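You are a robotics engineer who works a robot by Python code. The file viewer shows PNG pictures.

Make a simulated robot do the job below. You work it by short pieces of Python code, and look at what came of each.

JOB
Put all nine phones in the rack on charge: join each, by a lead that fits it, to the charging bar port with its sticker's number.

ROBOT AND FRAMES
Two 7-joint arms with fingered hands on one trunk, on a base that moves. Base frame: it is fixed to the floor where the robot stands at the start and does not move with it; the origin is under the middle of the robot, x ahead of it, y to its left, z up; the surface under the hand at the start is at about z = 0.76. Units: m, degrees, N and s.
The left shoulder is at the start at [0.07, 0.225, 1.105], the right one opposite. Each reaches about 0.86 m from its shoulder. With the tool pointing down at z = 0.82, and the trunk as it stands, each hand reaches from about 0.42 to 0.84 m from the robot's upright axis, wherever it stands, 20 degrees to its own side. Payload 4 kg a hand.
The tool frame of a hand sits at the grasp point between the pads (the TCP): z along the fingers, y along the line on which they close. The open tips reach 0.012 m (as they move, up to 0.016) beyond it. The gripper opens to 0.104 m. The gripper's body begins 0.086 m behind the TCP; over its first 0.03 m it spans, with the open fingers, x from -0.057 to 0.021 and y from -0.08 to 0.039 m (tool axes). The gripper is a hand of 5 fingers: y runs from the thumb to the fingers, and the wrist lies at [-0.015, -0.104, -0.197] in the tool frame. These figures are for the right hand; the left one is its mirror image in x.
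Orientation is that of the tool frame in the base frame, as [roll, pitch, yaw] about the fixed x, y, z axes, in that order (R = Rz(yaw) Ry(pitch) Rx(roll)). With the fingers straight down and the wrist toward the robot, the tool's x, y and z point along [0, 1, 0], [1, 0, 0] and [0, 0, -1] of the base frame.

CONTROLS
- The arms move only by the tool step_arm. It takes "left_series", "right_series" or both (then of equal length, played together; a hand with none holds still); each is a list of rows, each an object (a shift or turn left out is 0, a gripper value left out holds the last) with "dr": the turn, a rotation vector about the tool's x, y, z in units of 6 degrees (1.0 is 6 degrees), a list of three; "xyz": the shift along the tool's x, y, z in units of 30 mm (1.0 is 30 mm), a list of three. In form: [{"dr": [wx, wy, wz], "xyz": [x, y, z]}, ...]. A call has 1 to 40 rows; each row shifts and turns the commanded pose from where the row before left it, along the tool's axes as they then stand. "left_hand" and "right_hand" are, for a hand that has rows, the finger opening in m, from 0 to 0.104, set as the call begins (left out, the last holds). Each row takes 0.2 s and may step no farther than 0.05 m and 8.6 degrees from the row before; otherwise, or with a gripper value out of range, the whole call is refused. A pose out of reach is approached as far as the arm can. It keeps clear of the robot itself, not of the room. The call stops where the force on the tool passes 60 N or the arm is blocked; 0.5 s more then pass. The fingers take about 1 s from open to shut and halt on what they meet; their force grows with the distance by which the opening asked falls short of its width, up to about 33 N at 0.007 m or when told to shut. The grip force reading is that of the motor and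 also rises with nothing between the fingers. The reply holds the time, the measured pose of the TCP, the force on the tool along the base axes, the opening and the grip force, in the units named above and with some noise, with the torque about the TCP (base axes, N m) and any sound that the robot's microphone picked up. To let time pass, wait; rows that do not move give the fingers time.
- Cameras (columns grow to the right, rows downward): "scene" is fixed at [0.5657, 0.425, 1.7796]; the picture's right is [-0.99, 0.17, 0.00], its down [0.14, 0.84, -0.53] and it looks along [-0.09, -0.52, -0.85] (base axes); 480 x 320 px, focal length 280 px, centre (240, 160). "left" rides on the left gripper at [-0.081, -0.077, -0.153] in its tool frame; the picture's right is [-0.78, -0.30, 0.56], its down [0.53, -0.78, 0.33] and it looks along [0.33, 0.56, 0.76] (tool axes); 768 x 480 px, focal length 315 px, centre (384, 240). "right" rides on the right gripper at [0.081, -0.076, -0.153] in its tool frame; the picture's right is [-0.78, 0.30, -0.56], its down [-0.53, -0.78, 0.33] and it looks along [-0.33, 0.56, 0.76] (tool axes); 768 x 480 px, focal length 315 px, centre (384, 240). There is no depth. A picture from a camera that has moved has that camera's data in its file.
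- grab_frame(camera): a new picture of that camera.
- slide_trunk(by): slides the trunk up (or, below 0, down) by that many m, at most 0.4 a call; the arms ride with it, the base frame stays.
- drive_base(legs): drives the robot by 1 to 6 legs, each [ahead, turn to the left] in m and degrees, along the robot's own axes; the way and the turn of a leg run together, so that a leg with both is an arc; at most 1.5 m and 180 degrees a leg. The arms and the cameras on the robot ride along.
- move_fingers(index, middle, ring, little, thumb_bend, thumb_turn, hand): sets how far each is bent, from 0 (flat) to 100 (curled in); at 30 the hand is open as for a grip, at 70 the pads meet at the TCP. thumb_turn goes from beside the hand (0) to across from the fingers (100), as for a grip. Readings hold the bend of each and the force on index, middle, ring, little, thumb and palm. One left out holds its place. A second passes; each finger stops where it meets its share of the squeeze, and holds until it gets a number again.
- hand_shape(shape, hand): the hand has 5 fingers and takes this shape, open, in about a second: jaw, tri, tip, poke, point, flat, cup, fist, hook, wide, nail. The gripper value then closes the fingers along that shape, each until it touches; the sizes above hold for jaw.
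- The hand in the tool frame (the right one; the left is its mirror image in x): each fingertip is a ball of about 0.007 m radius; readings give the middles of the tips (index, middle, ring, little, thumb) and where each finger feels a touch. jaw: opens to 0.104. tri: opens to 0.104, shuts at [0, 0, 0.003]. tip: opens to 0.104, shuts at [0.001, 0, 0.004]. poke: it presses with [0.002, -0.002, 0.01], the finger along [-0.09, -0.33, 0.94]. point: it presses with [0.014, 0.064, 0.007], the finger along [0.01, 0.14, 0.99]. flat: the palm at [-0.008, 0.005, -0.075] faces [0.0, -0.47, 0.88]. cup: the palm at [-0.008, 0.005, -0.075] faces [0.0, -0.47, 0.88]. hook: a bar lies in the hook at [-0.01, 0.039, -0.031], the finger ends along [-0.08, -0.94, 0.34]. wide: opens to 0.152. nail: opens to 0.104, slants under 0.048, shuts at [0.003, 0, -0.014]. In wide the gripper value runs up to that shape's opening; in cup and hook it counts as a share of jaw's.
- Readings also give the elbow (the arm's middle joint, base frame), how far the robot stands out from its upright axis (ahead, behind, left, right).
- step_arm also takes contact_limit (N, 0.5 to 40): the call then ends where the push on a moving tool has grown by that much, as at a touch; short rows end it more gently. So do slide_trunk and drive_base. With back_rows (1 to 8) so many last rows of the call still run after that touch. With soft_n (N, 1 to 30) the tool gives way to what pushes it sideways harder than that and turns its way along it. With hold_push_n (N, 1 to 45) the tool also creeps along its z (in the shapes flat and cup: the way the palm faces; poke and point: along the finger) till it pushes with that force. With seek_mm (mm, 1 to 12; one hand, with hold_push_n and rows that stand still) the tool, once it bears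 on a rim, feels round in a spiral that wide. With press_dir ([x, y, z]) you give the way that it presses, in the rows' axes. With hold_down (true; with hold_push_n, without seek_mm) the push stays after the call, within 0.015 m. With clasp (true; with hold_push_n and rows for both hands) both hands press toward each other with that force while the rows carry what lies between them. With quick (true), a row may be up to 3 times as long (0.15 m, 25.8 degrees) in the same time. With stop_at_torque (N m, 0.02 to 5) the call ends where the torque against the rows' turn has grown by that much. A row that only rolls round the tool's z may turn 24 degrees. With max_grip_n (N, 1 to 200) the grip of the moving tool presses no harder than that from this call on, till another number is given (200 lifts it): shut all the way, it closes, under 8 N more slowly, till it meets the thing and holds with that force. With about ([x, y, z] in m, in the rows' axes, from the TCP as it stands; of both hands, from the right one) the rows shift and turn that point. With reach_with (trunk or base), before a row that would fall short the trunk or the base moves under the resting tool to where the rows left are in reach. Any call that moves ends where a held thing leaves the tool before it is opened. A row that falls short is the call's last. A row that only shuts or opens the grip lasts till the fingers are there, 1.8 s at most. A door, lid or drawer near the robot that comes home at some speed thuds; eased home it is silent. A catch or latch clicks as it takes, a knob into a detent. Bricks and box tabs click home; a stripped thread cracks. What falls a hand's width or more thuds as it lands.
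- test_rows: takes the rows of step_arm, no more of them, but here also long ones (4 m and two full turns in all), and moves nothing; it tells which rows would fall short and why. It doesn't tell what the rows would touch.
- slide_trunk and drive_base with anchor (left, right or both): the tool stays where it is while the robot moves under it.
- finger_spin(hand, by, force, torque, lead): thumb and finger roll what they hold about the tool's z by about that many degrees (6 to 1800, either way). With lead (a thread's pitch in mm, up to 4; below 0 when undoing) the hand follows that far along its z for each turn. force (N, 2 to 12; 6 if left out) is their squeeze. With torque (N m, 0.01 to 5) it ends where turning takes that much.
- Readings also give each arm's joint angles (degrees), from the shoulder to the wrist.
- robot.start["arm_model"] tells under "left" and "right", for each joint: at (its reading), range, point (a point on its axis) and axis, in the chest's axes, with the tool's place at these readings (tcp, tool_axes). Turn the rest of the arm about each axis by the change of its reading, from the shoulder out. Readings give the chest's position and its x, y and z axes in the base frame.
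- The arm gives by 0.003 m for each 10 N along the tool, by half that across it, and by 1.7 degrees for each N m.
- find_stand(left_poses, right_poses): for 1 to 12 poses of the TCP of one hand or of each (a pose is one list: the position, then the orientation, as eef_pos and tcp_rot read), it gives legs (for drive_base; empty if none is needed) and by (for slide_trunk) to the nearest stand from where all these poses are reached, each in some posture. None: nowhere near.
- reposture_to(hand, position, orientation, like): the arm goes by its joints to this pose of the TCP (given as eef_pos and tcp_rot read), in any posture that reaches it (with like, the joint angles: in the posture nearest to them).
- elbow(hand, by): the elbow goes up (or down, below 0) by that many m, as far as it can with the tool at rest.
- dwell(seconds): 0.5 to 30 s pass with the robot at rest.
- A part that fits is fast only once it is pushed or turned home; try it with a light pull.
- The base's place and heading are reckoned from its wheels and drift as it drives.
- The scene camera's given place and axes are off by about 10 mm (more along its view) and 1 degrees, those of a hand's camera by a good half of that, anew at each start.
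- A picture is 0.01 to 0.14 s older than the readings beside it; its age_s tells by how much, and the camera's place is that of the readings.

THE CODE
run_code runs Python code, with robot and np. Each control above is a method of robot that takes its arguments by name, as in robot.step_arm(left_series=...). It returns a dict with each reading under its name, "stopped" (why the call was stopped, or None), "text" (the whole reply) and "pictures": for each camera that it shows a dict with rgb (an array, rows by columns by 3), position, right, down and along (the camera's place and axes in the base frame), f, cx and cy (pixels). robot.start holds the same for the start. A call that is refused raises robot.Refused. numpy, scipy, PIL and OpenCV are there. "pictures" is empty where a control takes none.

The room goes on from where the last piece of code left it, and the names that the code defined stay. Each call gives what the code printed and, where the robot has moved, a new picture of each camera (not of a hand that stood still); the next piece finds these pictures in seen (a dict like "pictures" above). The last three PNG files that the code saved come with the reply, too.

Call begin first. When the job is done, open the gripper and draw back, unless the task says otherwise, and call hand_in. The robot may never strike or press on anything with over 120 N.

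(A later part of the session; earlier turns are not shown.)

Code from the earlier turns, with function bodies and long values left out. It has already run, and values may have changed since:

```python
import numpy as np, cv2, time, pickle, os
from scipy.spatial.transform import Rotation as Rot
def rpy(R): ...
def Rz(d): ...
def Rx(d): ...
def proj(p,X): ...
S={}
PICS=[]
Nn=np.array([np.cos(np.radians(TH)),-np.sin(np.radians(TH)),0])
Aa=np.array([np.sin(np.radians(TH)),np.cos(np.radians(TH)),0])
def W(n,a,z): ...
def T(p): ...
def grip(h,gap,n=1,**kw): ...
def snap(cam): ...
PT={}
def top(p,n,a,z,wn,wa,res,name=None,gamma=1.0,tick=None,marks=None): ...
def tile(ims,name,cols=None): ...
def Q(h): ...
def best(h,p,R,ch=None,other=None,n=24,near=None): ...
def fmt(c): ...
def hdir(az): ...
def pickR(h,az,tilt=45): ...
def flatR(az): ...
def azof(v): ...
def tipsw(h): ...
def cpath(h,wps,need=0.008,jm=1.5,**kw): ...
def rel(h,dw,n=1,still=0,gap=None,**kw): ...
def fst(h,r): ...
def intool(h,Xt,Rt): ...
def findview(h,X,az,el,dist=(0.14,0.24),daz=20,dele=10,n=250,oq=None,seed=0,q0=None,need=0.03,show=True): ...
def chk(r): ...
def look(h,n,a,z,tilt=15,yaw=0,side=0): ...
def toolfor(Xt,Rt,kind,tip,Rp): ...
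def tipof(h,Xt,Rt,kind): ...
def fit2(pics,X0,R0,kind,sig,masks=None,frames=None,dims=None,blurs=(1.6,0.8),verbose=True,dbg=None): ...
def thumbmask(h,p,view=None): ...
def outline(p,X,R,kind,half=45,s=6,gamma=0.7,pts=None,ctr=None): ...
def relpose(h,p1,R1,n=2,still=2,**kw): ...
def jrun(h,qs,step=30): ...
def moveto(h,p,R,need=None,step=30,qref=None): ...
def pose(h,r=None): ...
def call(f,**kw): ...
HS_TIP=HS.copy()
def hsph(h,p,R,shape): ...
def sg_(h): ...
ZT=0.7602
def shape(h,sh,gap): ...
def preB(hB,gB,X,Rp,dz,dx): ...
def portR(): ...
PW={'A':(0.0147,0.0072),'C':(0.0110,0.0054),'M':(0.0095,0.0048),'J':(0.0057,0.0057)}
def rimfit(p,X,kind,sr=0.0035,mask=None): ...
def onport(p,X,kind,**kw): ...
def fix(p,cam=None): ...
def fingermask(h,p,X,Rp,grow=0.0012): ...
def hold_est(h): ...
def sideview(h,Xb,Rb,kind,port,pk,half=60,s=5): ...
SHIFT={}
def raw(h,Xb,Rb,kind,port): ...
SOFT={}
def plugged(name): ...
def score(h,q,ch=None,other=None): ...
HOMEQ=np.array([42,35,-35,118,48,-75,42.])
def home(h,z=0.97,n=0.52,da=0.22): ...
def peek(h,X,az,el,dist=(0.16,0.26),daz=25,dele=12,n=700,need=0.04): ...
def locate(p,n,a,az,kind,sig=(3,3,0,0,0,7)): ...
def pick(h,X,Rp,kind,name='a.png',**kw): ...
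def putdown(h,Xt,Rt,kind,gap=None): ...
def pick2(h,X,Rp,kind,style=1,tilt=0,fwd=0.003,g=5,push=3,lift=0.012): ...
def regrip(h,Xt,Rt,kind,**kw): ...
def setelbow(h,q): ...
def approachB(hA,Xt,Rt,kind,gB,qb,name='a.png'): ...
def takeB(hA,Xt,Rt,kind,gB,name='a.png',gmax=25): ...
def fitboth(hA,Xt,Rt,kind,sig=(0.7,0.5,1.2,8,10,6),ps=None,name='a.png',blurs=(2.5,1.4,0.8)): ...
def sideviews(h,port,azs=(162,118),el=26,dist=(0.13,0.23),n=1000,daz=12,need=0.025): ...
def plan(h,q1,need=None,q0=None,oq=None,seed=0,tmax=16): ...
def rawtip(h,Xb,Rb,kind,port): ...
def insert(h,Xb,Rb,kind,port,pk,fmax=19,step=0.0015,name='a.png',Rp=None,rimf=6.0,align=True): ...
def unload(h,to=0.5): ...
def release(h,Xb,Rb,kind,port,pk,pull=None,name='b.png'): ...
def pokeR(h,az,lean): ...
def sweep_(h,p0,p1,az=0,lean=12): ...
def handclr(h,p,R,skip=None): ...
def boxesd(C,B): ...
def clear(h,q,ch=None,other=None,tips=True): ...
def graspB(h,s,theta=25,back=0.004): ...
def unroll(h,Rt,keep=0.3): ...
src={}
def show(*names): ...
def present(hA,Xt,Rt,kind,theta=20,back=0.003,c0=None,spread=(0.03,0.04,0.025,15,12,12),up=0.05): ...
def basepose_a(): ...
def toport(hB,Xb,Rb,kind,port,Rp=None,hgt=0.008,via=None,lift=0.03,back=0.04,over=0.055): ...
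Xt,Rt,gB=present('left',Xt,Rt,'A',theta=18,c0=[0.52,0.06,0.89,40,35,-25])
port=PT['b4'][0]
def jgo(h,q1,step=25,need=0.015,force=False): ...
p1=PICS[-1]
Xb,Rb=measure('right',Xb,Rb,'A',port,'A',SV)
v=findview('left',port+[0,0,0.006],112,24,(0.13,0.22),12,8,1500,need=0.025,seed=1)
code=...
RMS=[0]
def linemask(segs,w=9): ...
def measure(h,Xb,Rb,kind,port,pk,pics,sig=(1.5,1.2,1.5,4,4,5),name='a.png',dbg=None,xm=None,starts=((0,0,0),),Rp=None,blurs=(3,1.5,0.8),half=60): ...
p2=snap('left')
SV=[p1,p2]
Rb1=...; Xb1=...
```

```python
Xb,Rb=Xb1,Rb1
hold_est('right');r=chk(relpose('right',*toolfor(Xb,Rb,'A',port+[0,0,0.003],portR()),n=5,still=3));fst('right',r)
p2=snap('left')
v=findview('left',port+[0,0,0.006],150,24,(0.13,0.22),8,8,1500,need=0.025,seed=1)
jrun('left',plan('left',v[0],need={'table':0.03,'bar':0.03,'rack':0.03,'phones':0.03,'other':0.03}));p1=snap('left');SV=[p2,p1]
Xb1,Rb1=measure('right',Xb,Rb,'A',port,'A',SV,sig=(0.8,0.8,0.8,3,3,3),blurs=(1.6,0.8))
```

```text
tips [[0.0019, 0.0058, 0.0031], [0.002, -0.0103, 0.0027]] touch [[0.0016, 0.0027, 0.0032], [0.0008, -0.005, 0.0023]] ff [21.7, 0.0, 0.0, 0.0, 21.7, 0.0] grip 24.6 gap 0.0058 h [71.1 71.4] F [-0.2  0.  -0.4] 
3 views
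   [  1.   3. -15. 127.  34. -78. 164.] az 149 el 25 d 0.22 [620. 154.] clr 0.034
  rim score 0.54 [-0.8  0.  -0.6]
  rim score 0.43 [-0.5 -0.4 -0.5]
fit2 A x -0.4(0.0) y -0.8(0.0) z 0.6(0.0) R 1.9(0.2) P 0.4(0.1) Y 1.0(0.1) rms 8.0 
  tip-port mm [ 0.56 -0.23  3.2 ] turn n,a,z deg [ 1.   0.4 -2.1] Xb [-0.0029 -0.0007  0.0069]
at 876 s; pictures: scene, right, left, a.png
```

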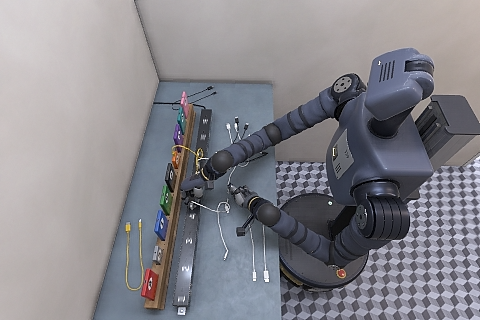

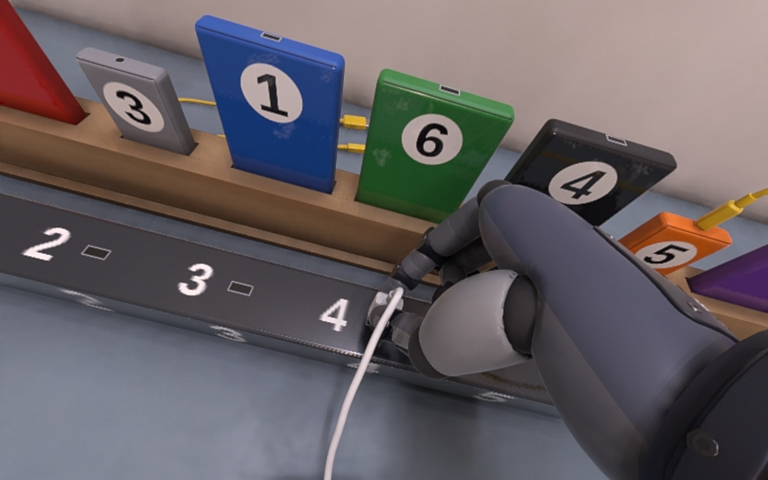

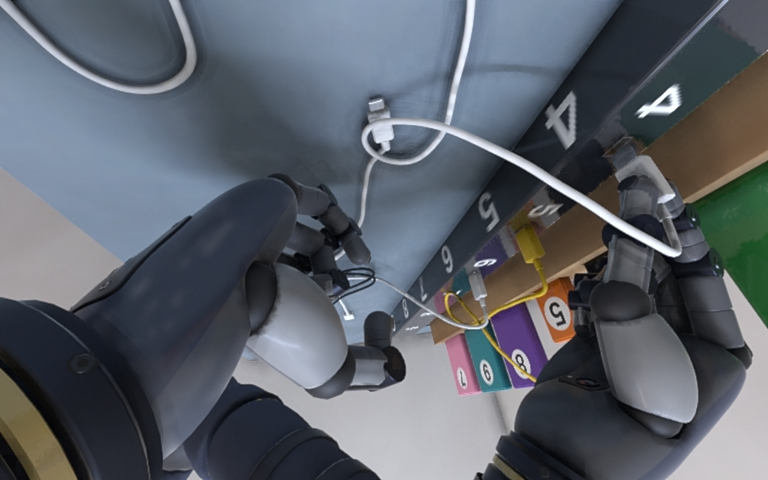

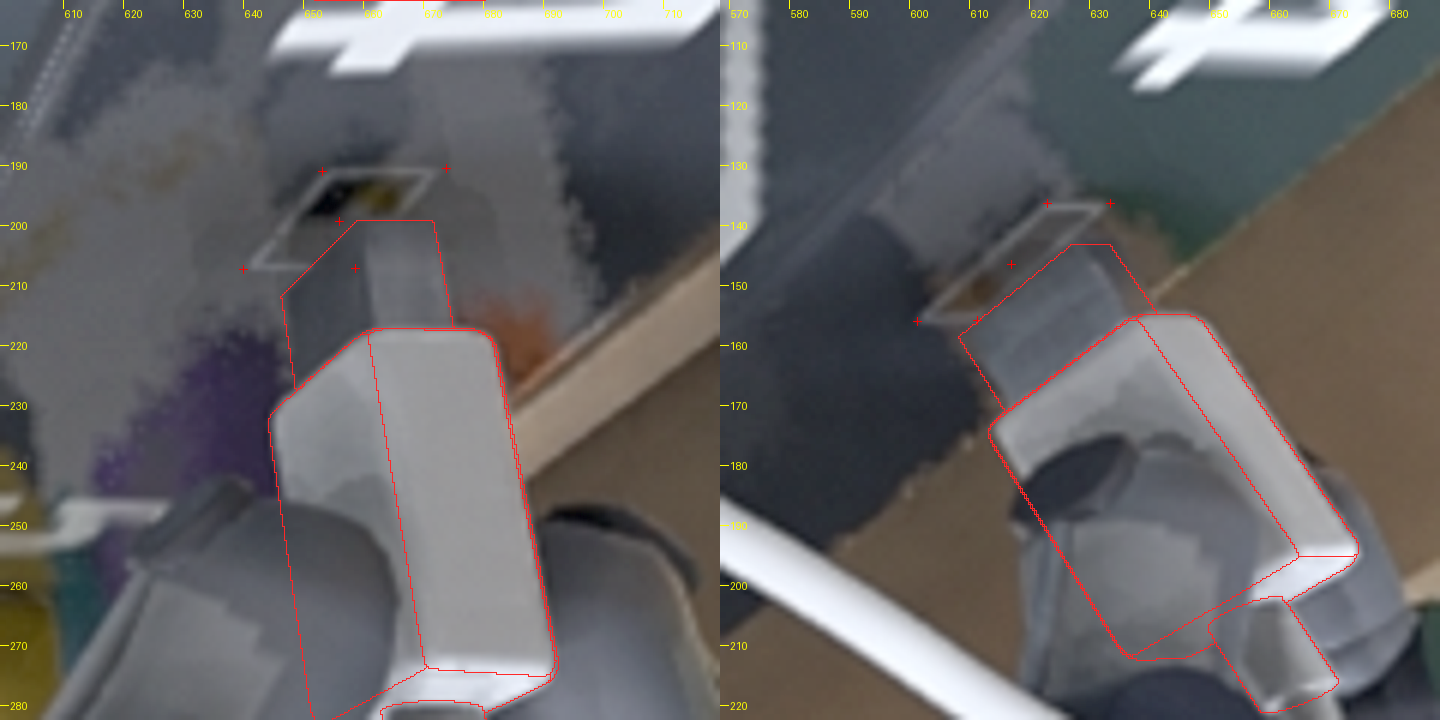

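```python
Xb,Rb=Xb1,Rb1
ok=insert('right',Xb,Rb,'A',port,'A');print(ok)
if ok: release('right',Xb,Rb,'A',port,'A',pull=0.8);plugged('b4')
```

```text
[ 0.5 -0.6 -0.2] [ 0.3 -0.1 -0.2]
    [ 0.5 -0.6 -0.7] [ 0.1 -0.   1.5]
    [ 1.   0.4 -1. ] [-0.1 -0.4  4.2]
    [ 1.1 -0.  -1.2] [-0.1 -0.4  5. ]
    [ 1.1  0.2 -1.4] [-0.1 -1.4  8. ]
  on the rim?
False
at 882 s; pictures: scene, right, a.png
```

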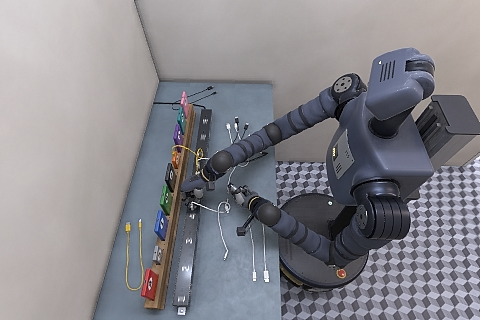

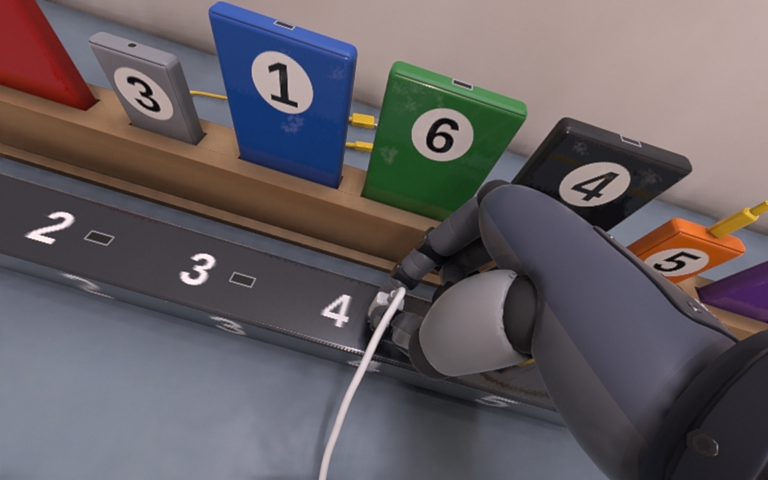

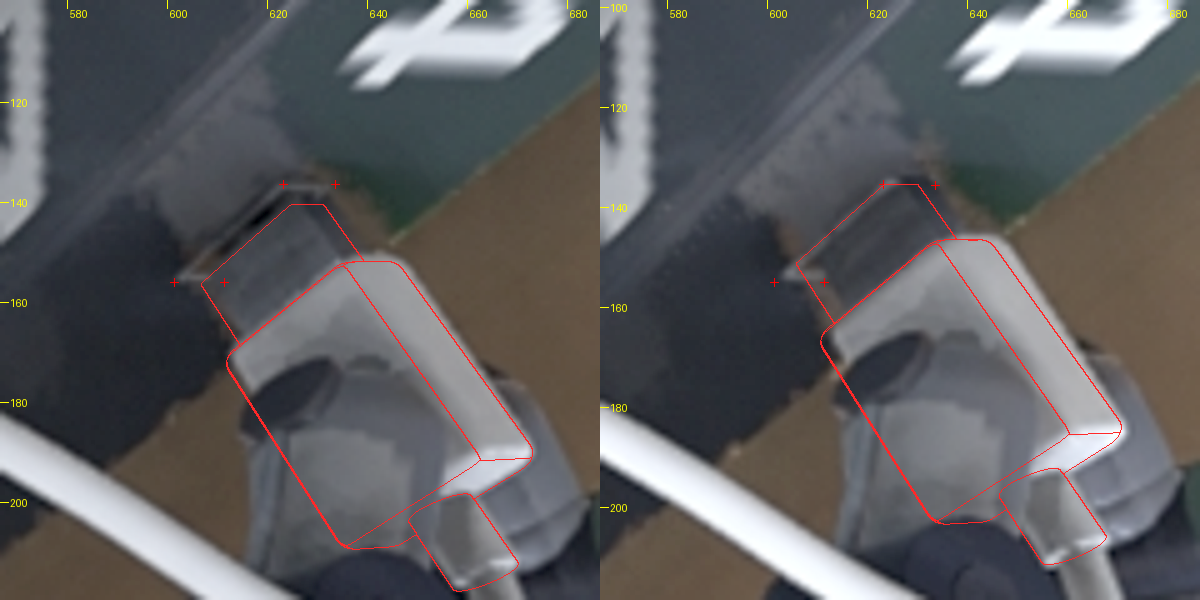

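```python
unload('right',0.3);r=chk(rel('right',[0,0,0.0015],1,3));fst('right',r)
ND={'table':0.03,'bar':0.03,'rack':0.03,'phones':0.03,'other':0.03}
p1=snap('left');jrun('left',plan('left',SV[0]['q'],need=ND));p2=snap('left');SV=[p1,p2]
Xb1,Rb1=measure('right',Xb,Rb,'A',port,'A',SV,sig=(0.8,0.8,0.8,3,3,3),blurs=(1.6,0.8),half=40)
show('track','upd','pose','rel','relpose')
```

```text
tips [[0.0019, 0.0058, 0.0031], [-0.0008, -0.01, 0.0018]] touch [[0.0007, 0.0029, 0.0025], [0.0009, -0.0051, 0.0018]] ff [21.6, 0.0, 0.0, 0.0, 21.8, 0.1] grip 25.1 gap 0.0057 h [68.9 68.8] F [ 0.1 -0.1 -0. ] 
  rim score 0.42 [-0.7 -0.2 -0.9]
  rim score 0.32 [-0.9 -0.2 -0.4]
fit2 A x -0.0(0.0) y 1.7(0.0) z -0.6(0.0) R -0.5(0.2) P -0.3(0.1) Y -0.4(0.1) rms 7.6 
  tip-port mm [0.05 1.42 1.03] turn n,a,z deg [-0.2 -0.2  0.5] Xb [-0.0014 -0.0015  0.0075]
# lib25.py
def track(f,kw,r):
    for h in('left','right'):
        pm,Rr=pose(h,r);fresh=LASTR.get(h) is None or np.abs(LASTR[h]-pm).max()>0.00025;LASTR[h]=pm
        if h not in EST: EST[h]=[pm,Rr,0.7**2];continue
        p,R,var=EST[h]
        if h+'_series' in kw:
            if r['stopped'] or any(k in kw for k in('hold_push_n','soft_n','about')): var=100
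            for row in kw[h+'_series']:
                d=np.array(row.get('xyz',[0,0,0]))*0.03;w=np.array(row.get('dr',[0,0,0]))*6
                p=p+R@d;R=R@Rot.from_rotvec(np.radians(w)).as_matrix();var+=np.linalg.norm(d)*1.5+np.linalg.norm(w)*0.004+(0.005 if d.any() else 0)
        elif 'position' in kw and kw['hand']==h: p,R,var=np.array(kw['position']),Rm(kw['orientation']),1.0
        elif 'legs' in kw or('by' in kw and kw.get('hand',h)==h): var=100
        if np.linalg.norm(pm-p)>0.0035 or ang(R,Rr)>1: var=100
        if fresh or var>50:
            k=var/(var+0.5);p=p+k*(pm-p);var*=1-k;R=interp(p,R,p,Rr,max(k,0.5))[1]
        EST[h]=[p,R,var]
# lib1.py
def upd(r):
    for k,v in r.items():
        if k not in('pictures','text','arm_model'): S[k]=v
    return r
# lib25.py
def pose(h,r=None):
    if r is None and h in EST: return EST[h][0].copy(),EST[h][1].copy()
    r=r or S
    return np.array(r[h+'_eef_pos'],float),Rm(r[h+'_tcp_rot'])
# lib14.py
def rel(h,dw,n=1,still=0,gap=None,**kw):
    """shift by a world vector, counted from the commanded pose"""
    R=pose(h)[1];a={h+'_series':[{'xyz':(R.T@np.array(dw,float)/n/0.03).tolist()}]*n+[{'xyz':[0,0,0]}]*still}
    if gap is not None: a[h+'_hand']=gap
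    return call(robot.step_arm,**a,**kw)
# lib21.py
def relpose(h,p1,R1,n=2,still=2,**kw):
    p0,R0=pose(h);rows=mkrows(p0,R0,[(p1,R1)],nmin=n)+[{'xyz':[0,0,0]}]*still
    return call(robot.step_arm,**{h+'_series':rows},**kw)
at 891 s; pictures: scene, left, a.png
```

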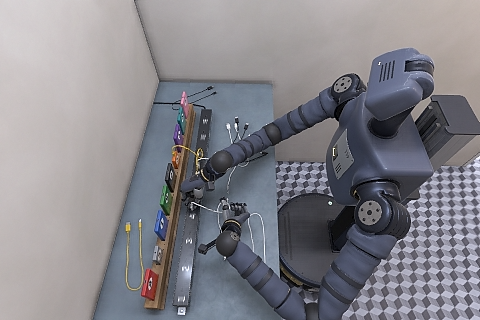

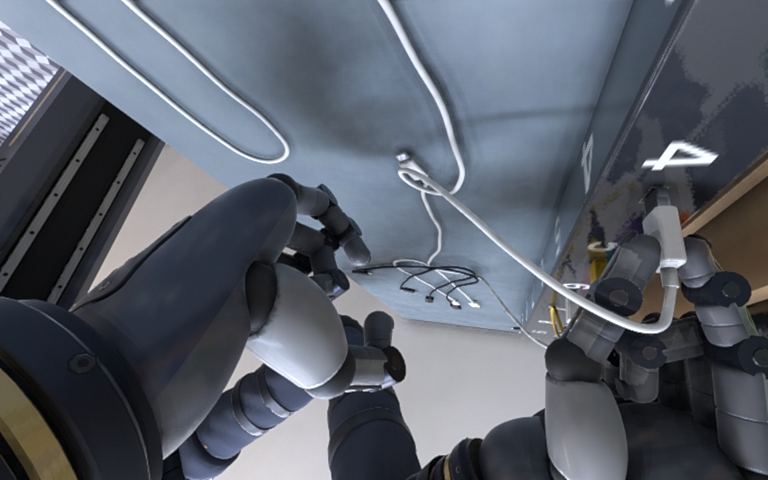

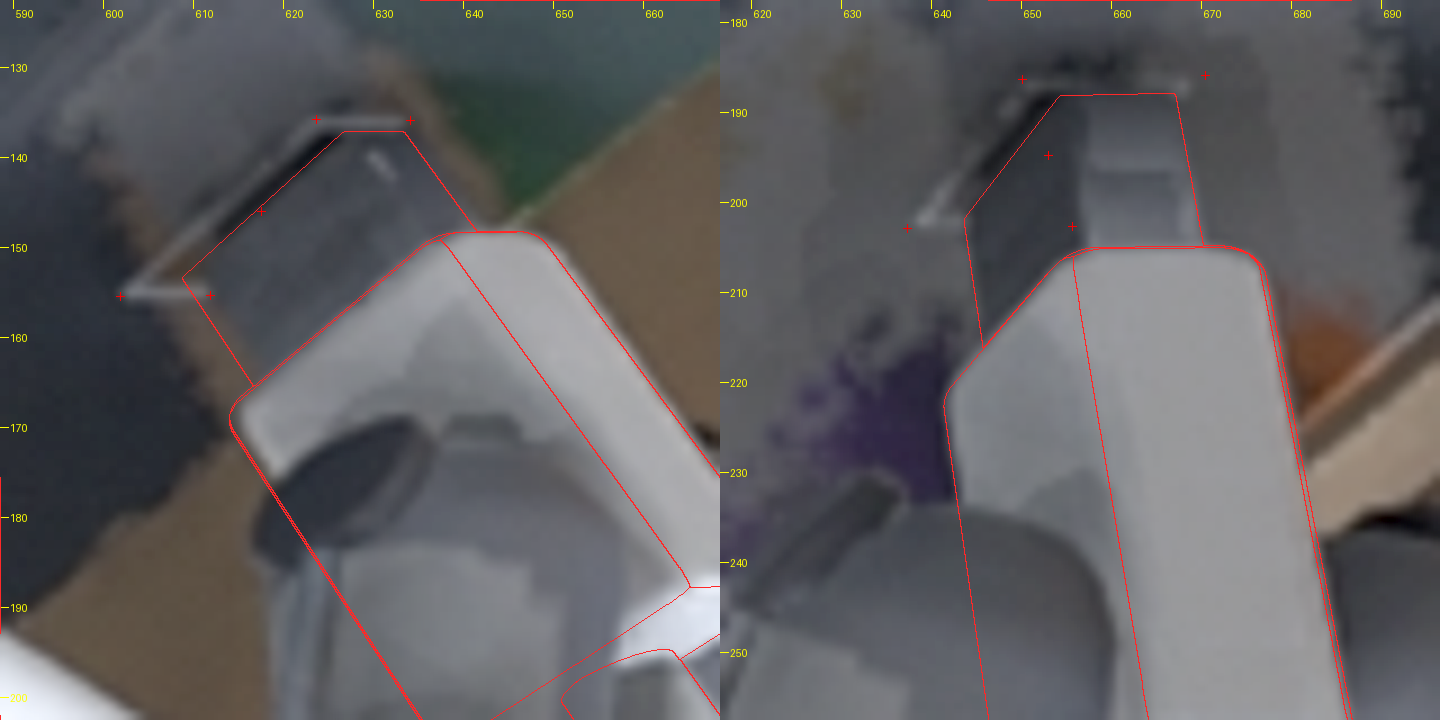

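```python
Xb,Rb=Xb1,Rb1
chk(rel('right',W(0,-0.0014,0.0003),2,3))
ok=insert('right',Xb,Rb,'A',port,'A',align=False);print(ok)
if ok: release('right',Xb,Rb,'A',port,'A',pull=0.8);plugged('b4')
```

```text
[ 1.1  0.1 -1. ] [ 0.2 -0.1  0.1]
    [ 0.3  1.2 -0.8] [ 1.  -0.4  1.2]
    [-0.4  0.2 -0.8] [ 0.8 -0.4  3.3]
    [-0.5 -0.3 -1.9] [ 0.7 -0.2  3.8]
    [-0.6 -0.2 -2.1] [ 0.5 -0.   5.2]
    [-0.9  1.1 -3.5] [ 0.4 -0.1  6. ]
    [-0.9  1.2 -4. ] [ 0.5 -0.3  7.3]
    [-0.6  1.  -5.8] [ 0.4 -0.6  8.8]
    [-0.6  1.2 -6.3] [ 0.3 -0.2 10.5]
    [-0.   2.2 -5.8] [ 0.1 -0.6 11.3]
  > heard: snap
    [ 0.   0.6 -9.3] [ 0.3 -0.5  8.9]
    [ 0.1  0.7 -9.8] [ 0.1 -0.5  8.6]
True
  force before opening -1.42
at 913 s; pictures: scene, right, a.png, b.png
```

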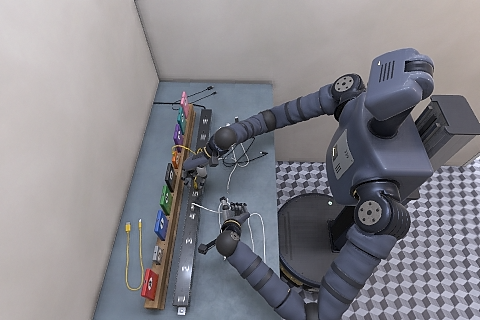

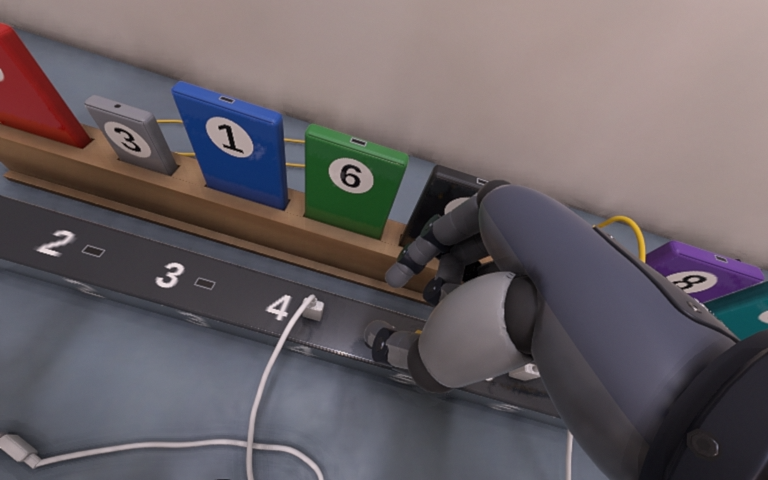

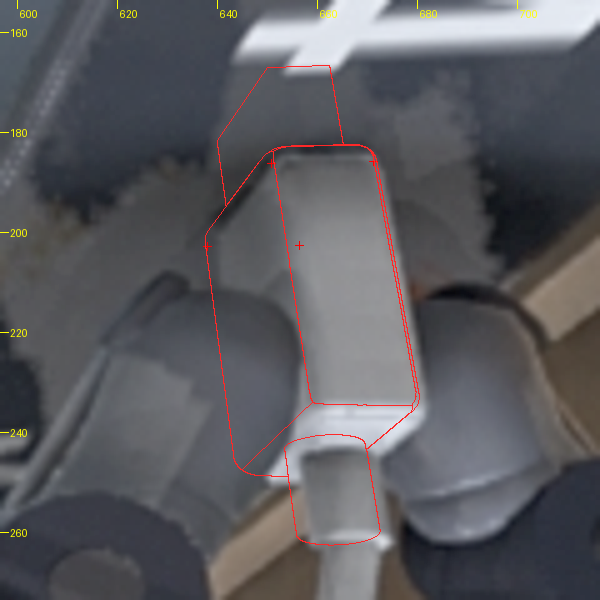

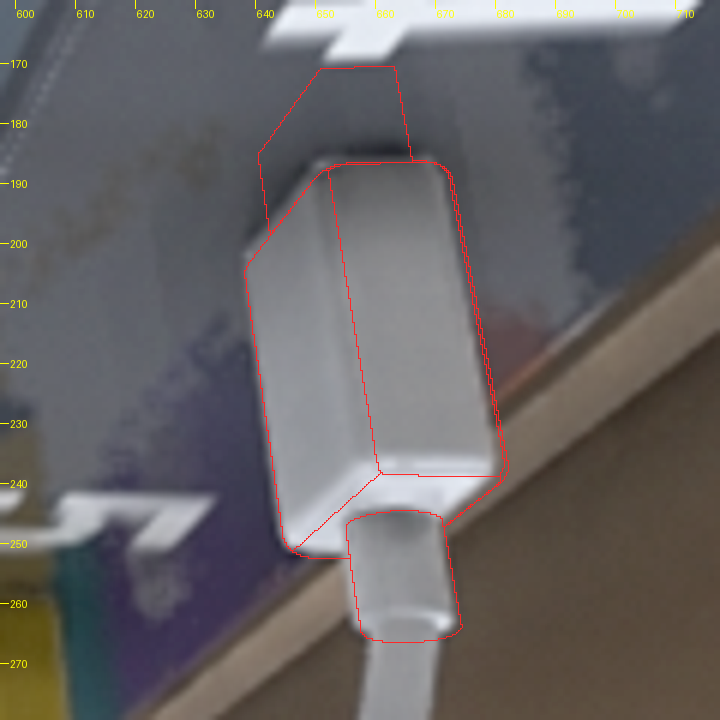

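```python
SOFT['b4']=((0.57,0.11,0.76),(0.69,0.17,0.875))
home('right',1.0);home('left',1.0)
pA=look('left',0.50,0.33,0.99,tilt=5)
top(pA,0.52,0.20,ZT+0.003,0.24,0.36,0.0003,'a.png')
```

```text
at 931 s; pictures: scene, right, left, a.png
```

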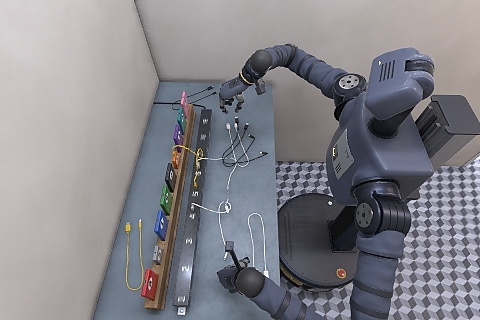

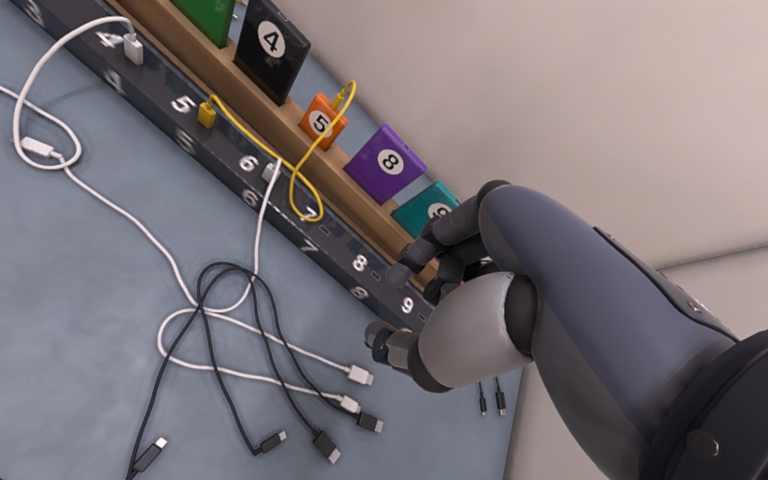

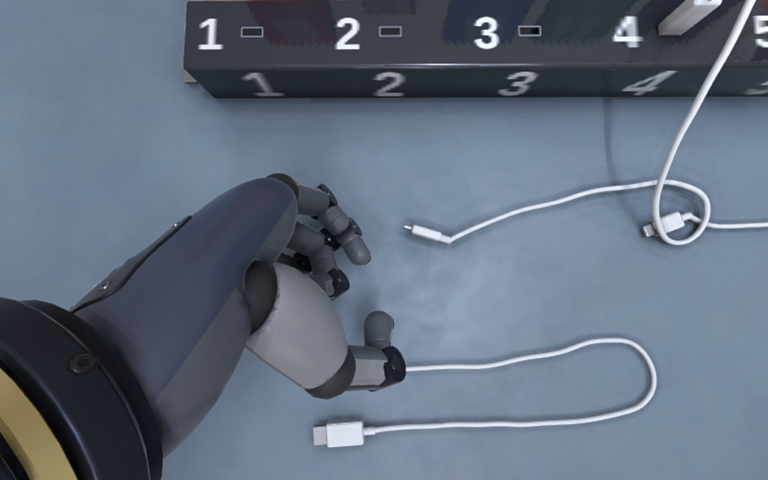

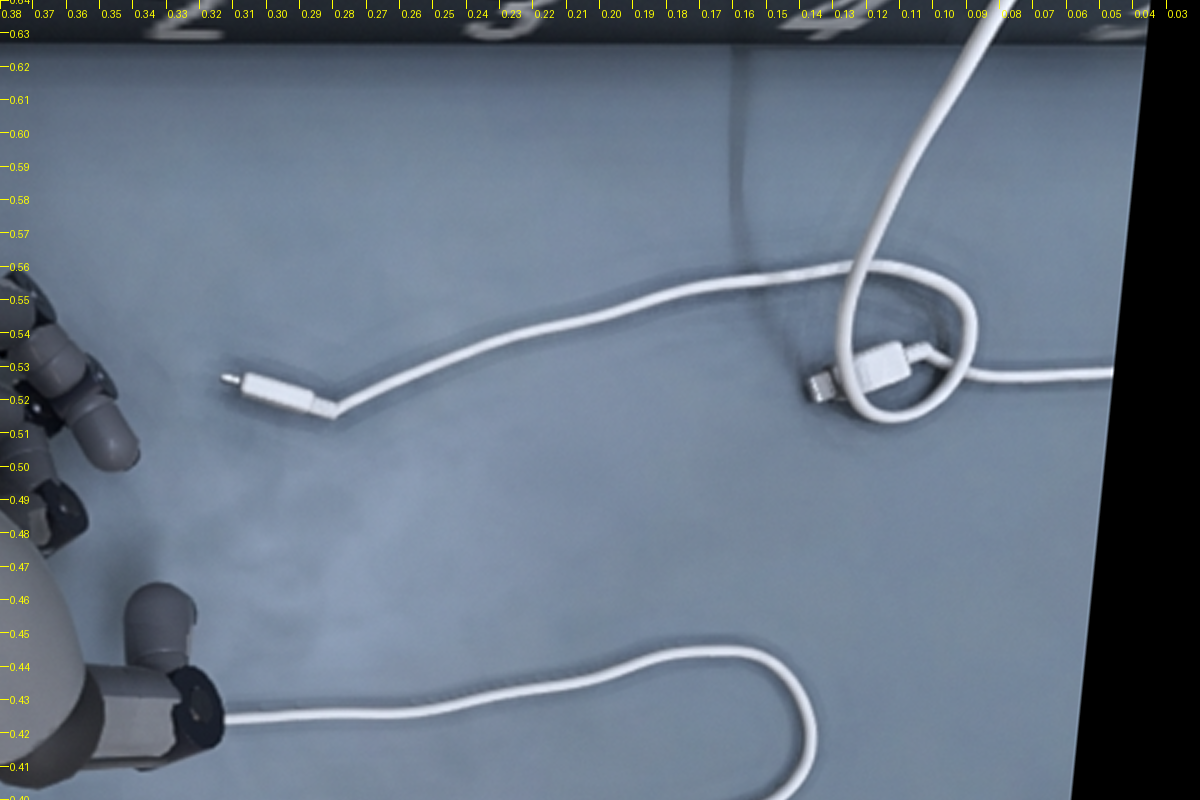

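```python
code=src['sweep_'][1].replace("az=0,lean=12)","az=0,lean=12,hz=0.0095)").replace("ZT+0.0095","ZT+hz")
open('lib49.py','w').write(code);exec(code)
X,R=fit2([pA],W(0.5225,0.2975,ZT+0.0062),flatR(78)@Rx(90),'C',(2,2,0,10,3,5),blurs=(2,0.8));print(T(X),azof(R[:,0]),rpy(flatR(78).T@R))
outline(pA,X,R,'C',40,7).save('b.png')
c=T(X);d=np.array([np.cos(np.radians(-12)),np.sin(np.radians(-12))])
sweep_('left',c[:2]-d*0.020,c[:2]+d*0.002,az=0,lean=12,hz=0.0145)
p=snap('left')
```

```text
fit2 C x -0.3(0.1) y 0.9(0.2) R -4.8(0.4) P -6.1(0.2) Y -4.7(0.9) rms 6.3 
[0.5224 0.2972 0.7673] 71.73360681477436 [84.97    4.4426 -6.2664]
Traceback (most recent call last):
  File "code119", line 6, in <module>
    sweep_('left',c[:2]-d*0.020,c[:2]+d*0.002,az=0,lean=12,hz=0.0145)
    ~~~~~~^^^^^^^^^^^^^^^^^^^^^^^^^^^^^^^^^^^^^^^^^^^^^^^^^^^^^^^^^^^
Stop: no posture
at 933 s; pictures: scene, left, b.png
```

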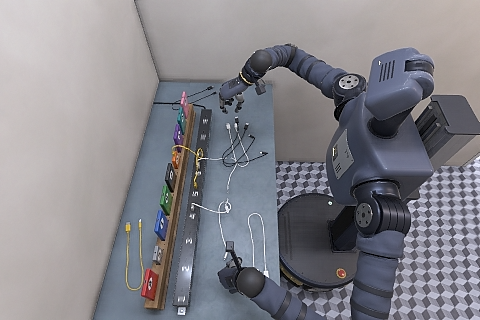

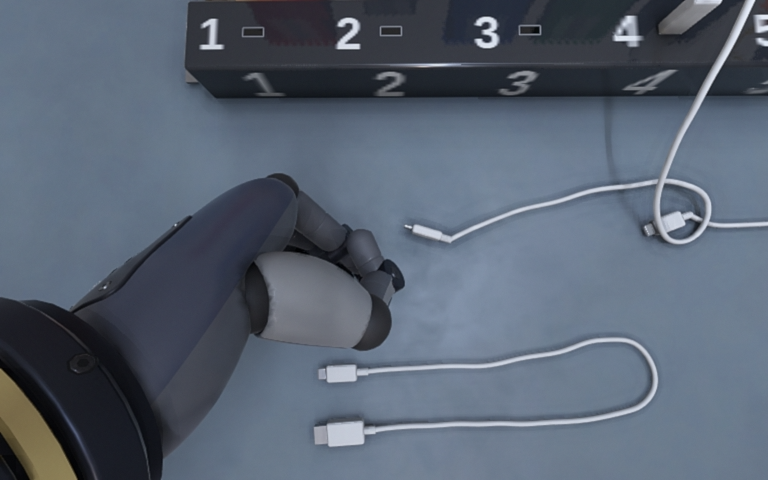

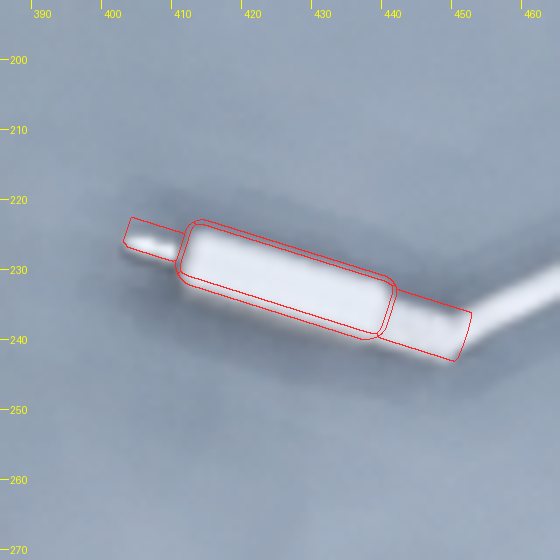

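```python
print(HS_TIP.round(4))
SHAPE={'left':'tip','right':'tip'}
port=PT['p4'][0]
for th in (35,40,45,50):
    Rg=pickR('left',72,90-th);G=X+[0,0,0.002]-Rg@np.array([-0.001,0,0.003])-hdir(72)*0.002
    q,sc=best('left',G,Rg,near=np.array(HOMEQ))
    C,r_=hsph('left',G,Rg,'tip');dz=C[:,2]-r_-ZT
    gB=(Rg.T@(X-G),Rg.T@flatR(72)@Rx(90));
    if gB[1][1,2]<0: gB=(gB[0],gB[1]@Rx(180))
    pe,Re=toolfor(*gB,'C',port+[0,0,-0.006],portR());q2,sc2=best('left',pe,Re,near=np.array(HOMEQ))
    print(th,'pick',None if q is None else q.round(),round(sc,2),np.sort(dz)[:5].round(4),np.argsort(dz)[:5],'| ins',None if q2 is None else q2.round(),round(sc2,2),handclr('left',pe,Re,4))
SHAPE={}
for az in (-60,-30,0,30,60):
  for lean in (12,25):
    R_=pokeR('left',az,lean);G=W(0.50,0.30,ZT+0.0145)-R_@np.array(S['left_fingertips'][0]);q,sc=best('left',G,R_,near=np.array(HOMEQ));print(az,lean,None if q is None else q.round(),round(sc,2))
```

```text
[[ 0.    -0.022  0.002  0.007]
 [ 0.    -0.033 -0.018  0.011]
 [ 0.    -0.04  -0.05   0.024]
 [ 0.    -0.04  -0.085  0.026]
 [ 0.     0.02   0.003  0.007]
 [ 0.003  0.033 -0.02   0.01 ]
 [ 0.006  0.038 -0.045  0.011]
 [ 0.008  0.03  -0.075  0.014]
 [-0.011  0.014 -0.042  0.013]
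 [-0.028  0.012 -0.046  0.013]
 [-0.043  0.01  -0.051  0.013]
 [-0.035  0.01  -0.088  0.024]
 [-0.005  0.012 -0.09   0.028]
 [-0.015 -0.025 -0.11   0.04 ]
 [-0.015 -0.06  -0.14   0.045]
 [ 0.086 -0.08  -0.162  0.025]
 [ 0.045 -0.08  -0.16   0.02 ]]
35 pick [  8.  22. -36. 123. -35. -89.  -4.] 0.93 [0.0029 0.0035 0.0068 0.0072 0.0091] [ 4  0 18 17 15] | ins [ 71.  21. -60.  75.  59. -58.  58.] 1.4 [(6, (np.float64(0.019), 10)), (4, (np.float64(0.028), 9))]
40 pick [ 14.  29. -41. 124. -24. -93.   4.] 0.9 [0.0028 0.0035 0.0076 0.0079 0.0123] [ 4  0 18 17  5] | ins [ 66.  21. -52.  75.  59. -57.  56.] 1.36 [(6, (np.float64(0.014), 10)), (4, (np.float64(0.025), 9))]
45 pick [ 18.  34. -43. 125. -16. -94.  10.] 0.85 [0.0028 0.0035 0.0084 0.0086 0.0136] [ 4  0 18 17  1] | ins [ 67.  24. -58.  76.  65. -50.  57.] 0.76 [(6, (np.float64(0.008), 10)), (4, (np.float64(0.022), 9))]
50 pick [ 38.  47. -65. 126.   1. -95.  32.] 0.8 [0.0027 0.0035 0.0091 0.0091 0.0148] [ 4  0 18 17  1] | ins [ 48.  -6.  -3.  76.  33. -75.  29.] 0.16 [(6, (np.float64(0.002), 10)), (4, (np.float64(0.019), 9))]
-60 12 [  2.  28.  15. 100.  92. -82. -62.] 1.39
-60 25 [   9.    9.   34.   94.   87. -101.  -72.] -0.13
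-30 12 [-18.  35.  12. 120.  74. -43. -34.] 1.07
-30 25 [-22.  66. -14. 115.  31.  12.  24.] -0.13
0 12 [-19.   2.  14. 133.  24. -48. -12.] 0.49
0 25 [-27.   5.  11. 128.  36. -23. -22.] -0.13
30 12 [ 14.  49. -55. 133. -30. -93.  91.] 0.5
30 25 [  55.   50. -112.  128.  -32. -112.  119.] -0.13
60 12 [   6.   15.  -37.  120.  -56. -107.   75.] 0.35
60 25 [  11.   22.  -50.  114.  -63. -112.   83.] -0.12
at 933 s; pictures: none, as the robot has not moved
```

```python
code='''
def edgepose(h,X,Rp,th,back=0.002,zc=0.008):
    az=azof(Rp[:,0]);Rg=pickR(h,az,90-th);c=np.array([X[0],X[1],ZT+zc])-hdir(az)*back
    return c-Rg@np.array([sg_(h)*0.001,-0.0005,0.003]),Rg
'''
open('lib50.py','w').write(code);exec(code)
h='left';shape(h,'tip',0.020)
X=np.array([X[0],X[1],ZT+0.0062]);R=flatR(72)@Rx(90)
G,Rg=edgepose(h,X,R,40)
moveto(h,G+[0,0,0.06],Rg,qref=np.array([14,29,-41,124,-24,-93,4.]));chk(cpath(h,[(G+[0,0,0.020],Rg)],still=2));p=snap(h)
X,R=fit2([pA,p],X,R,'C',[2,2,2,8,4,5],masks=[None,thumbmask(h,p)],blurs=(2.2,0.8));print(T(X),azof(R[:,0]),rpy(flatR(azof(R[:,0])).T@R),Q(h).round(),fmt(clear(h,Q(h))))
outline(p,X,R,'C',60,6,pts=tipsw(h)).save('a.png')
```

```text
fit2 C x 0.1(0.1) y -0.6(0.1) z 0.3(0.0) R -4.2(0.3) P 0.3(0.2) Y 0.2(0.4) rms 6.9 
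[0.5227 0.2972 0.7658] 72.35045021395469 [85.7968 -0.2235  0.    ] [ 10.  25. -35. 126. -27. -92.  -3.] {'table': 0.021, 'bar': 0.073, 'rack': 0.144, 'phones': 0.177, 'wall': 0.225, 'body': 0.105, 'soft': 0.071}
at 946 s; pictures: scene, left, a.png
```

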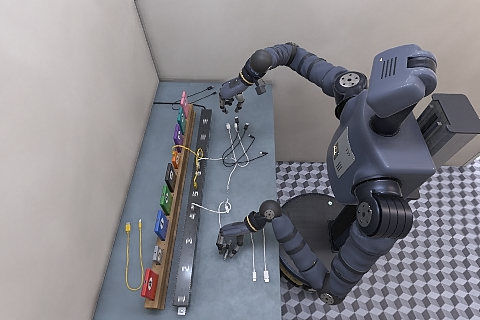

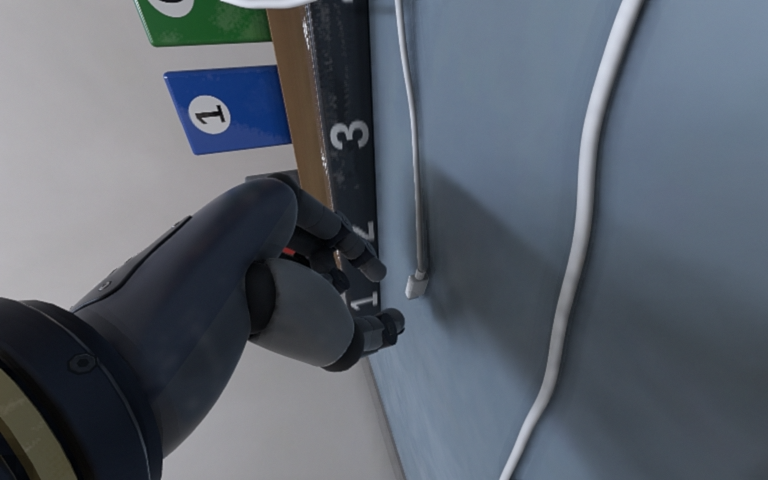

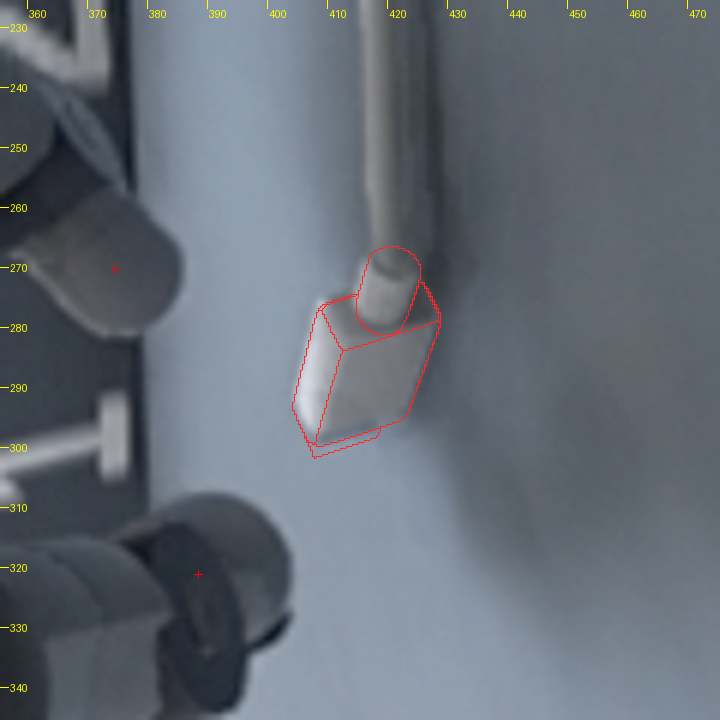

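```python
G,Rg=edgepose(h,X,R,40)
chk(relpose(h,G+[0,0,0.004],Rg,n=4,still=2))
r=rel(h,[0,0,-0.0055],6,contact_limit=2.0);fst(h,r)
r=chk(rel(h,[0,0,0],3));fst(h,r)
i0=outline(snap(h),X,R,'C',45,5,pts=tipsw(h))
if r[h+'_mean force'][2]>0.8: r=chk(rel(h,[0,0,0.0008],1,2));fst(h,r)
chk(grip(h,0.012,3));r=chk(grip(h,0.0,6,max_grip_n=8));fst(h,r)
p_,R_=pose(h);Xb,Rb=R_.T@(X-p_),R_.T@R
if Rb[1,2]<0: Rb=Rb@Rx(180)
i1=outline(snap(h),X,R,'C',45,5,pts=tipsw(h))
r=chk(rel(h,[0,0,0.012],4,2));fst(h,r)
i2=outline(snap(h),*intool(h,Xb,Rb),'C',45,5,pts=tipsw(h));tile([i0,i1,i2],'a.png',3);print(Xb,Rb.round(2))
```

```text
tips [[-0.0005, 0.0171, 0.0041], [0.0006, -0.0181, 0.0026]] touch [[-0.0033, 0.0187, 0.0129]] ff [1.0, 0.0, 0.1, 0.0, 0.0, 0.1] grip 0.0 gap 0.0203 h [6.6 8.4] F [-0.1  0.1  0.1] stopped in row 6 (left hand): the force on the tool changed by as much as was asked; the commanded pose now lies on the row's line, as far along as the tool got
  tips [[-0.0005, 0.0171, 0.0041], [0.0006, -0.0181, 0.0026]] touch [[-0.0039, 0.0192, 0.0136]] ff [0.5, 0.1, 0.0, 0.0, 0.1, 0.0] grip 0.0 gap 0.02 h [6.6 8.4] F [-0.  -0.1  0.6] 
  tips [[-0.0005, 0.0083, 0.0026], [0.0002, -0.0113, 0.0024]] touch [[-0.0022, 0.0043, 0.0045], [0.0003, -0.0047, 0.0023]] ff [2.3, 0.0, 0.1, 0.0, 1.9, 0.0] grip 3.8 gap 0.0101 h [7.7 8.4] F [ 0.1 -0.2  0.9] 
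  tips [[-0.002, 0.0079, 0.0032], [0.0013, -0.0109, 0.0023]] touch [[-0.001, 0.0022, 0.0028], [0.0004, -0.0046, 0.0015]] ff [1.5, 0.1, 0.1, 0.0, 1.5, 0.0] grip 4.0 gap 0.0108 h [18.3 21.5] F [-0.3 -0.1 -0.6] 
[-0.0007  0.001   0.0057] [[ 0.64  0.76  0.05]
 [ 0.   -0.07  1.  ]
 [ 0.77 -0.64 -0.05]]
at 954 s; pictures: scene, left, a.png
```

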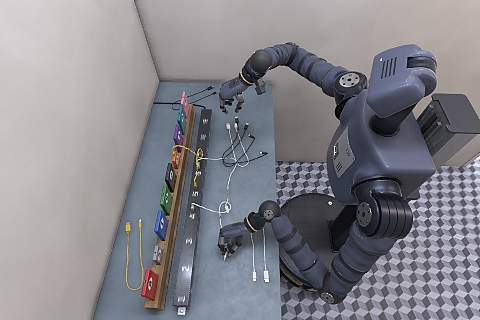

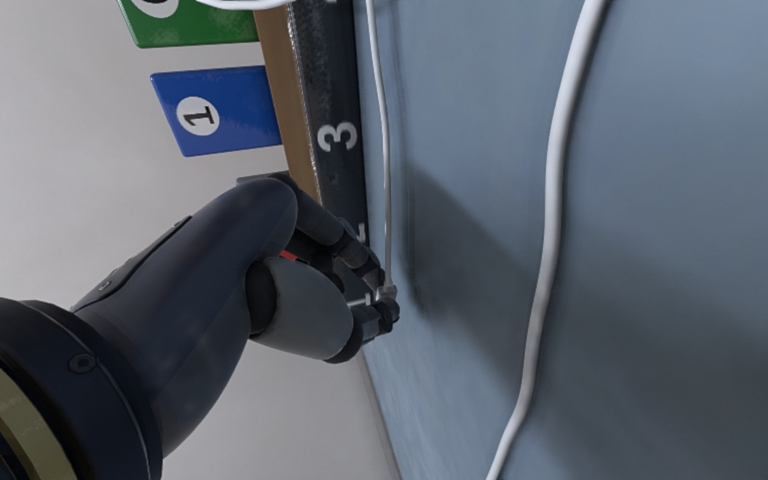

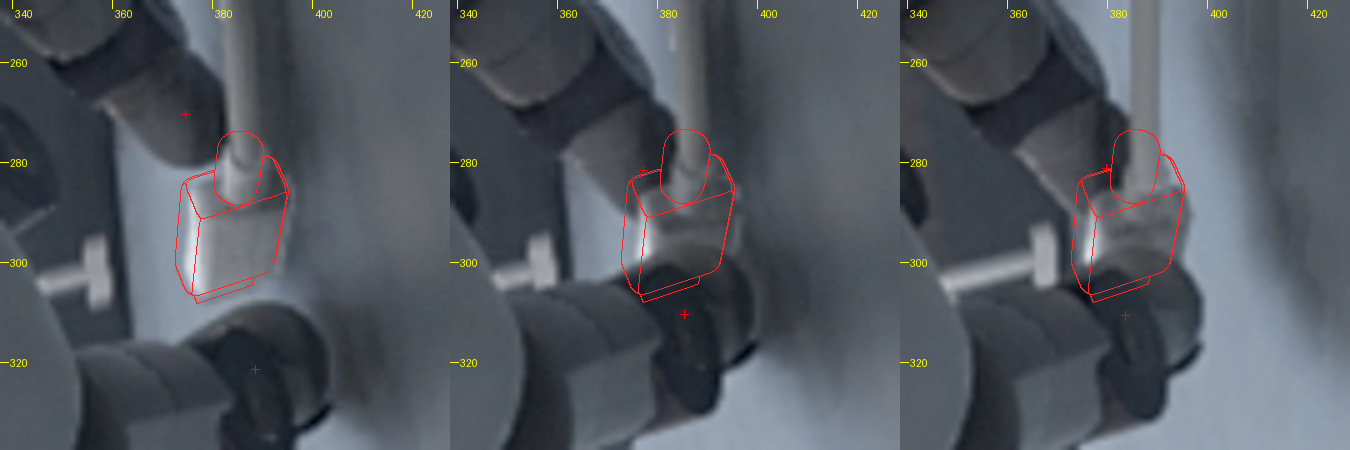

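```python
ims=[]
for g in (12,20):
    r=chk(grip(h,0.0,6,max_grip_n=g));fst(h,r);ims.append(outline(snap(h),*intool(h,Xb,Rb),'C',45,5,pts=tipsw(h)))
tile(ims,'a.png')
```

```text
tips [[-0.001, 0.0062, 0.0028], [0.0005, -0.0103, 0.0021]] touch [[-0.0008, 0.0016, 0.0033], [0.001, -0.0048, 0.0027]] ff [4.0, 0.0, 0.0, 0.0, 4.0, 0.0] grip 5.2 gap 0.007 h [19.4 21. ] F [-0.  -0.1 -0. ] 
  tips [[-0.0014, 0.0075, 0.0026], [0.0005, -0.0103, 0.0021]] touch [[-0.0007, 0.0023, 0.0033], [0.0, -0.0032, 0.0036]] ff [7.3, 0.0, 0.1, 0.0, 7.2, 0.1] grip 9.3 gap 0.0058 h [19.2 21. ] F [-0.2 -0.1  0.1]
at 956 s; pictures: scene, left, a.png
```

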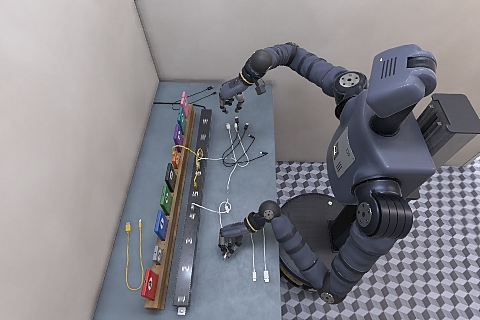

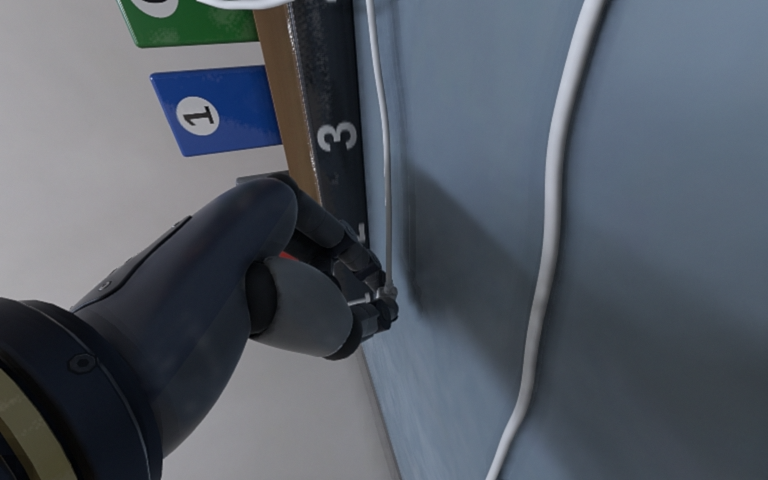

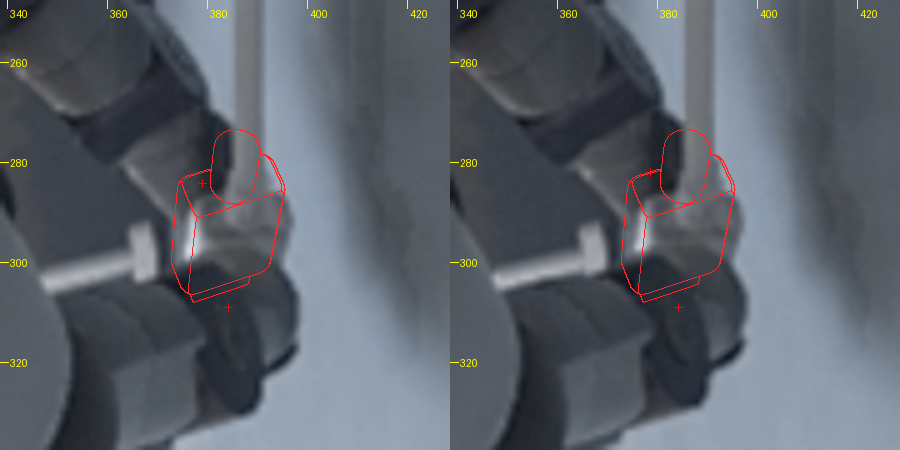

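```python
ims=[]
for g in (32,45):
    r=chk(grip(h,0.0,6,max_grip_n=g));fst(h,r);ims.append(outline(snap(h),*intool(h,Xb,Rb),'C',45,5,pts=tipsw(h)))
    if r[h+'_finger forces'][0]>16: break
tile(ims,'a.png')
```

```text
tips [[-0.004, 0.0057, 0.0031], [0.0005, -0.0097, 0.0018]] touch [[-0.0018, 0.0023, 0.003], [-0.0009, -0.0045, 0.0033]] ff [12.0, 0.1, 0.0, 0.1, 11.9, 0.1] grip 14.3 gap 0.0046 h [16.9 21.2] F [-0.1  0.2 -0.2] 
  tips [[-0.0021, 0.0054, 0.0028], [0.0015, -0.0091, 0.0029]] touch [[-0.0007, 0.0014, 0.0031], [-0.001, -0.0055, 0.0024]] ff [13.6, 0.0, 0.0, 0.0, 13.6, 0.0] grip 15.1 gap 0.0046 h [18.5 21.3] F [ 0.1  0.1 -0.1]
at 959 s; pictures: scene, a.png
```

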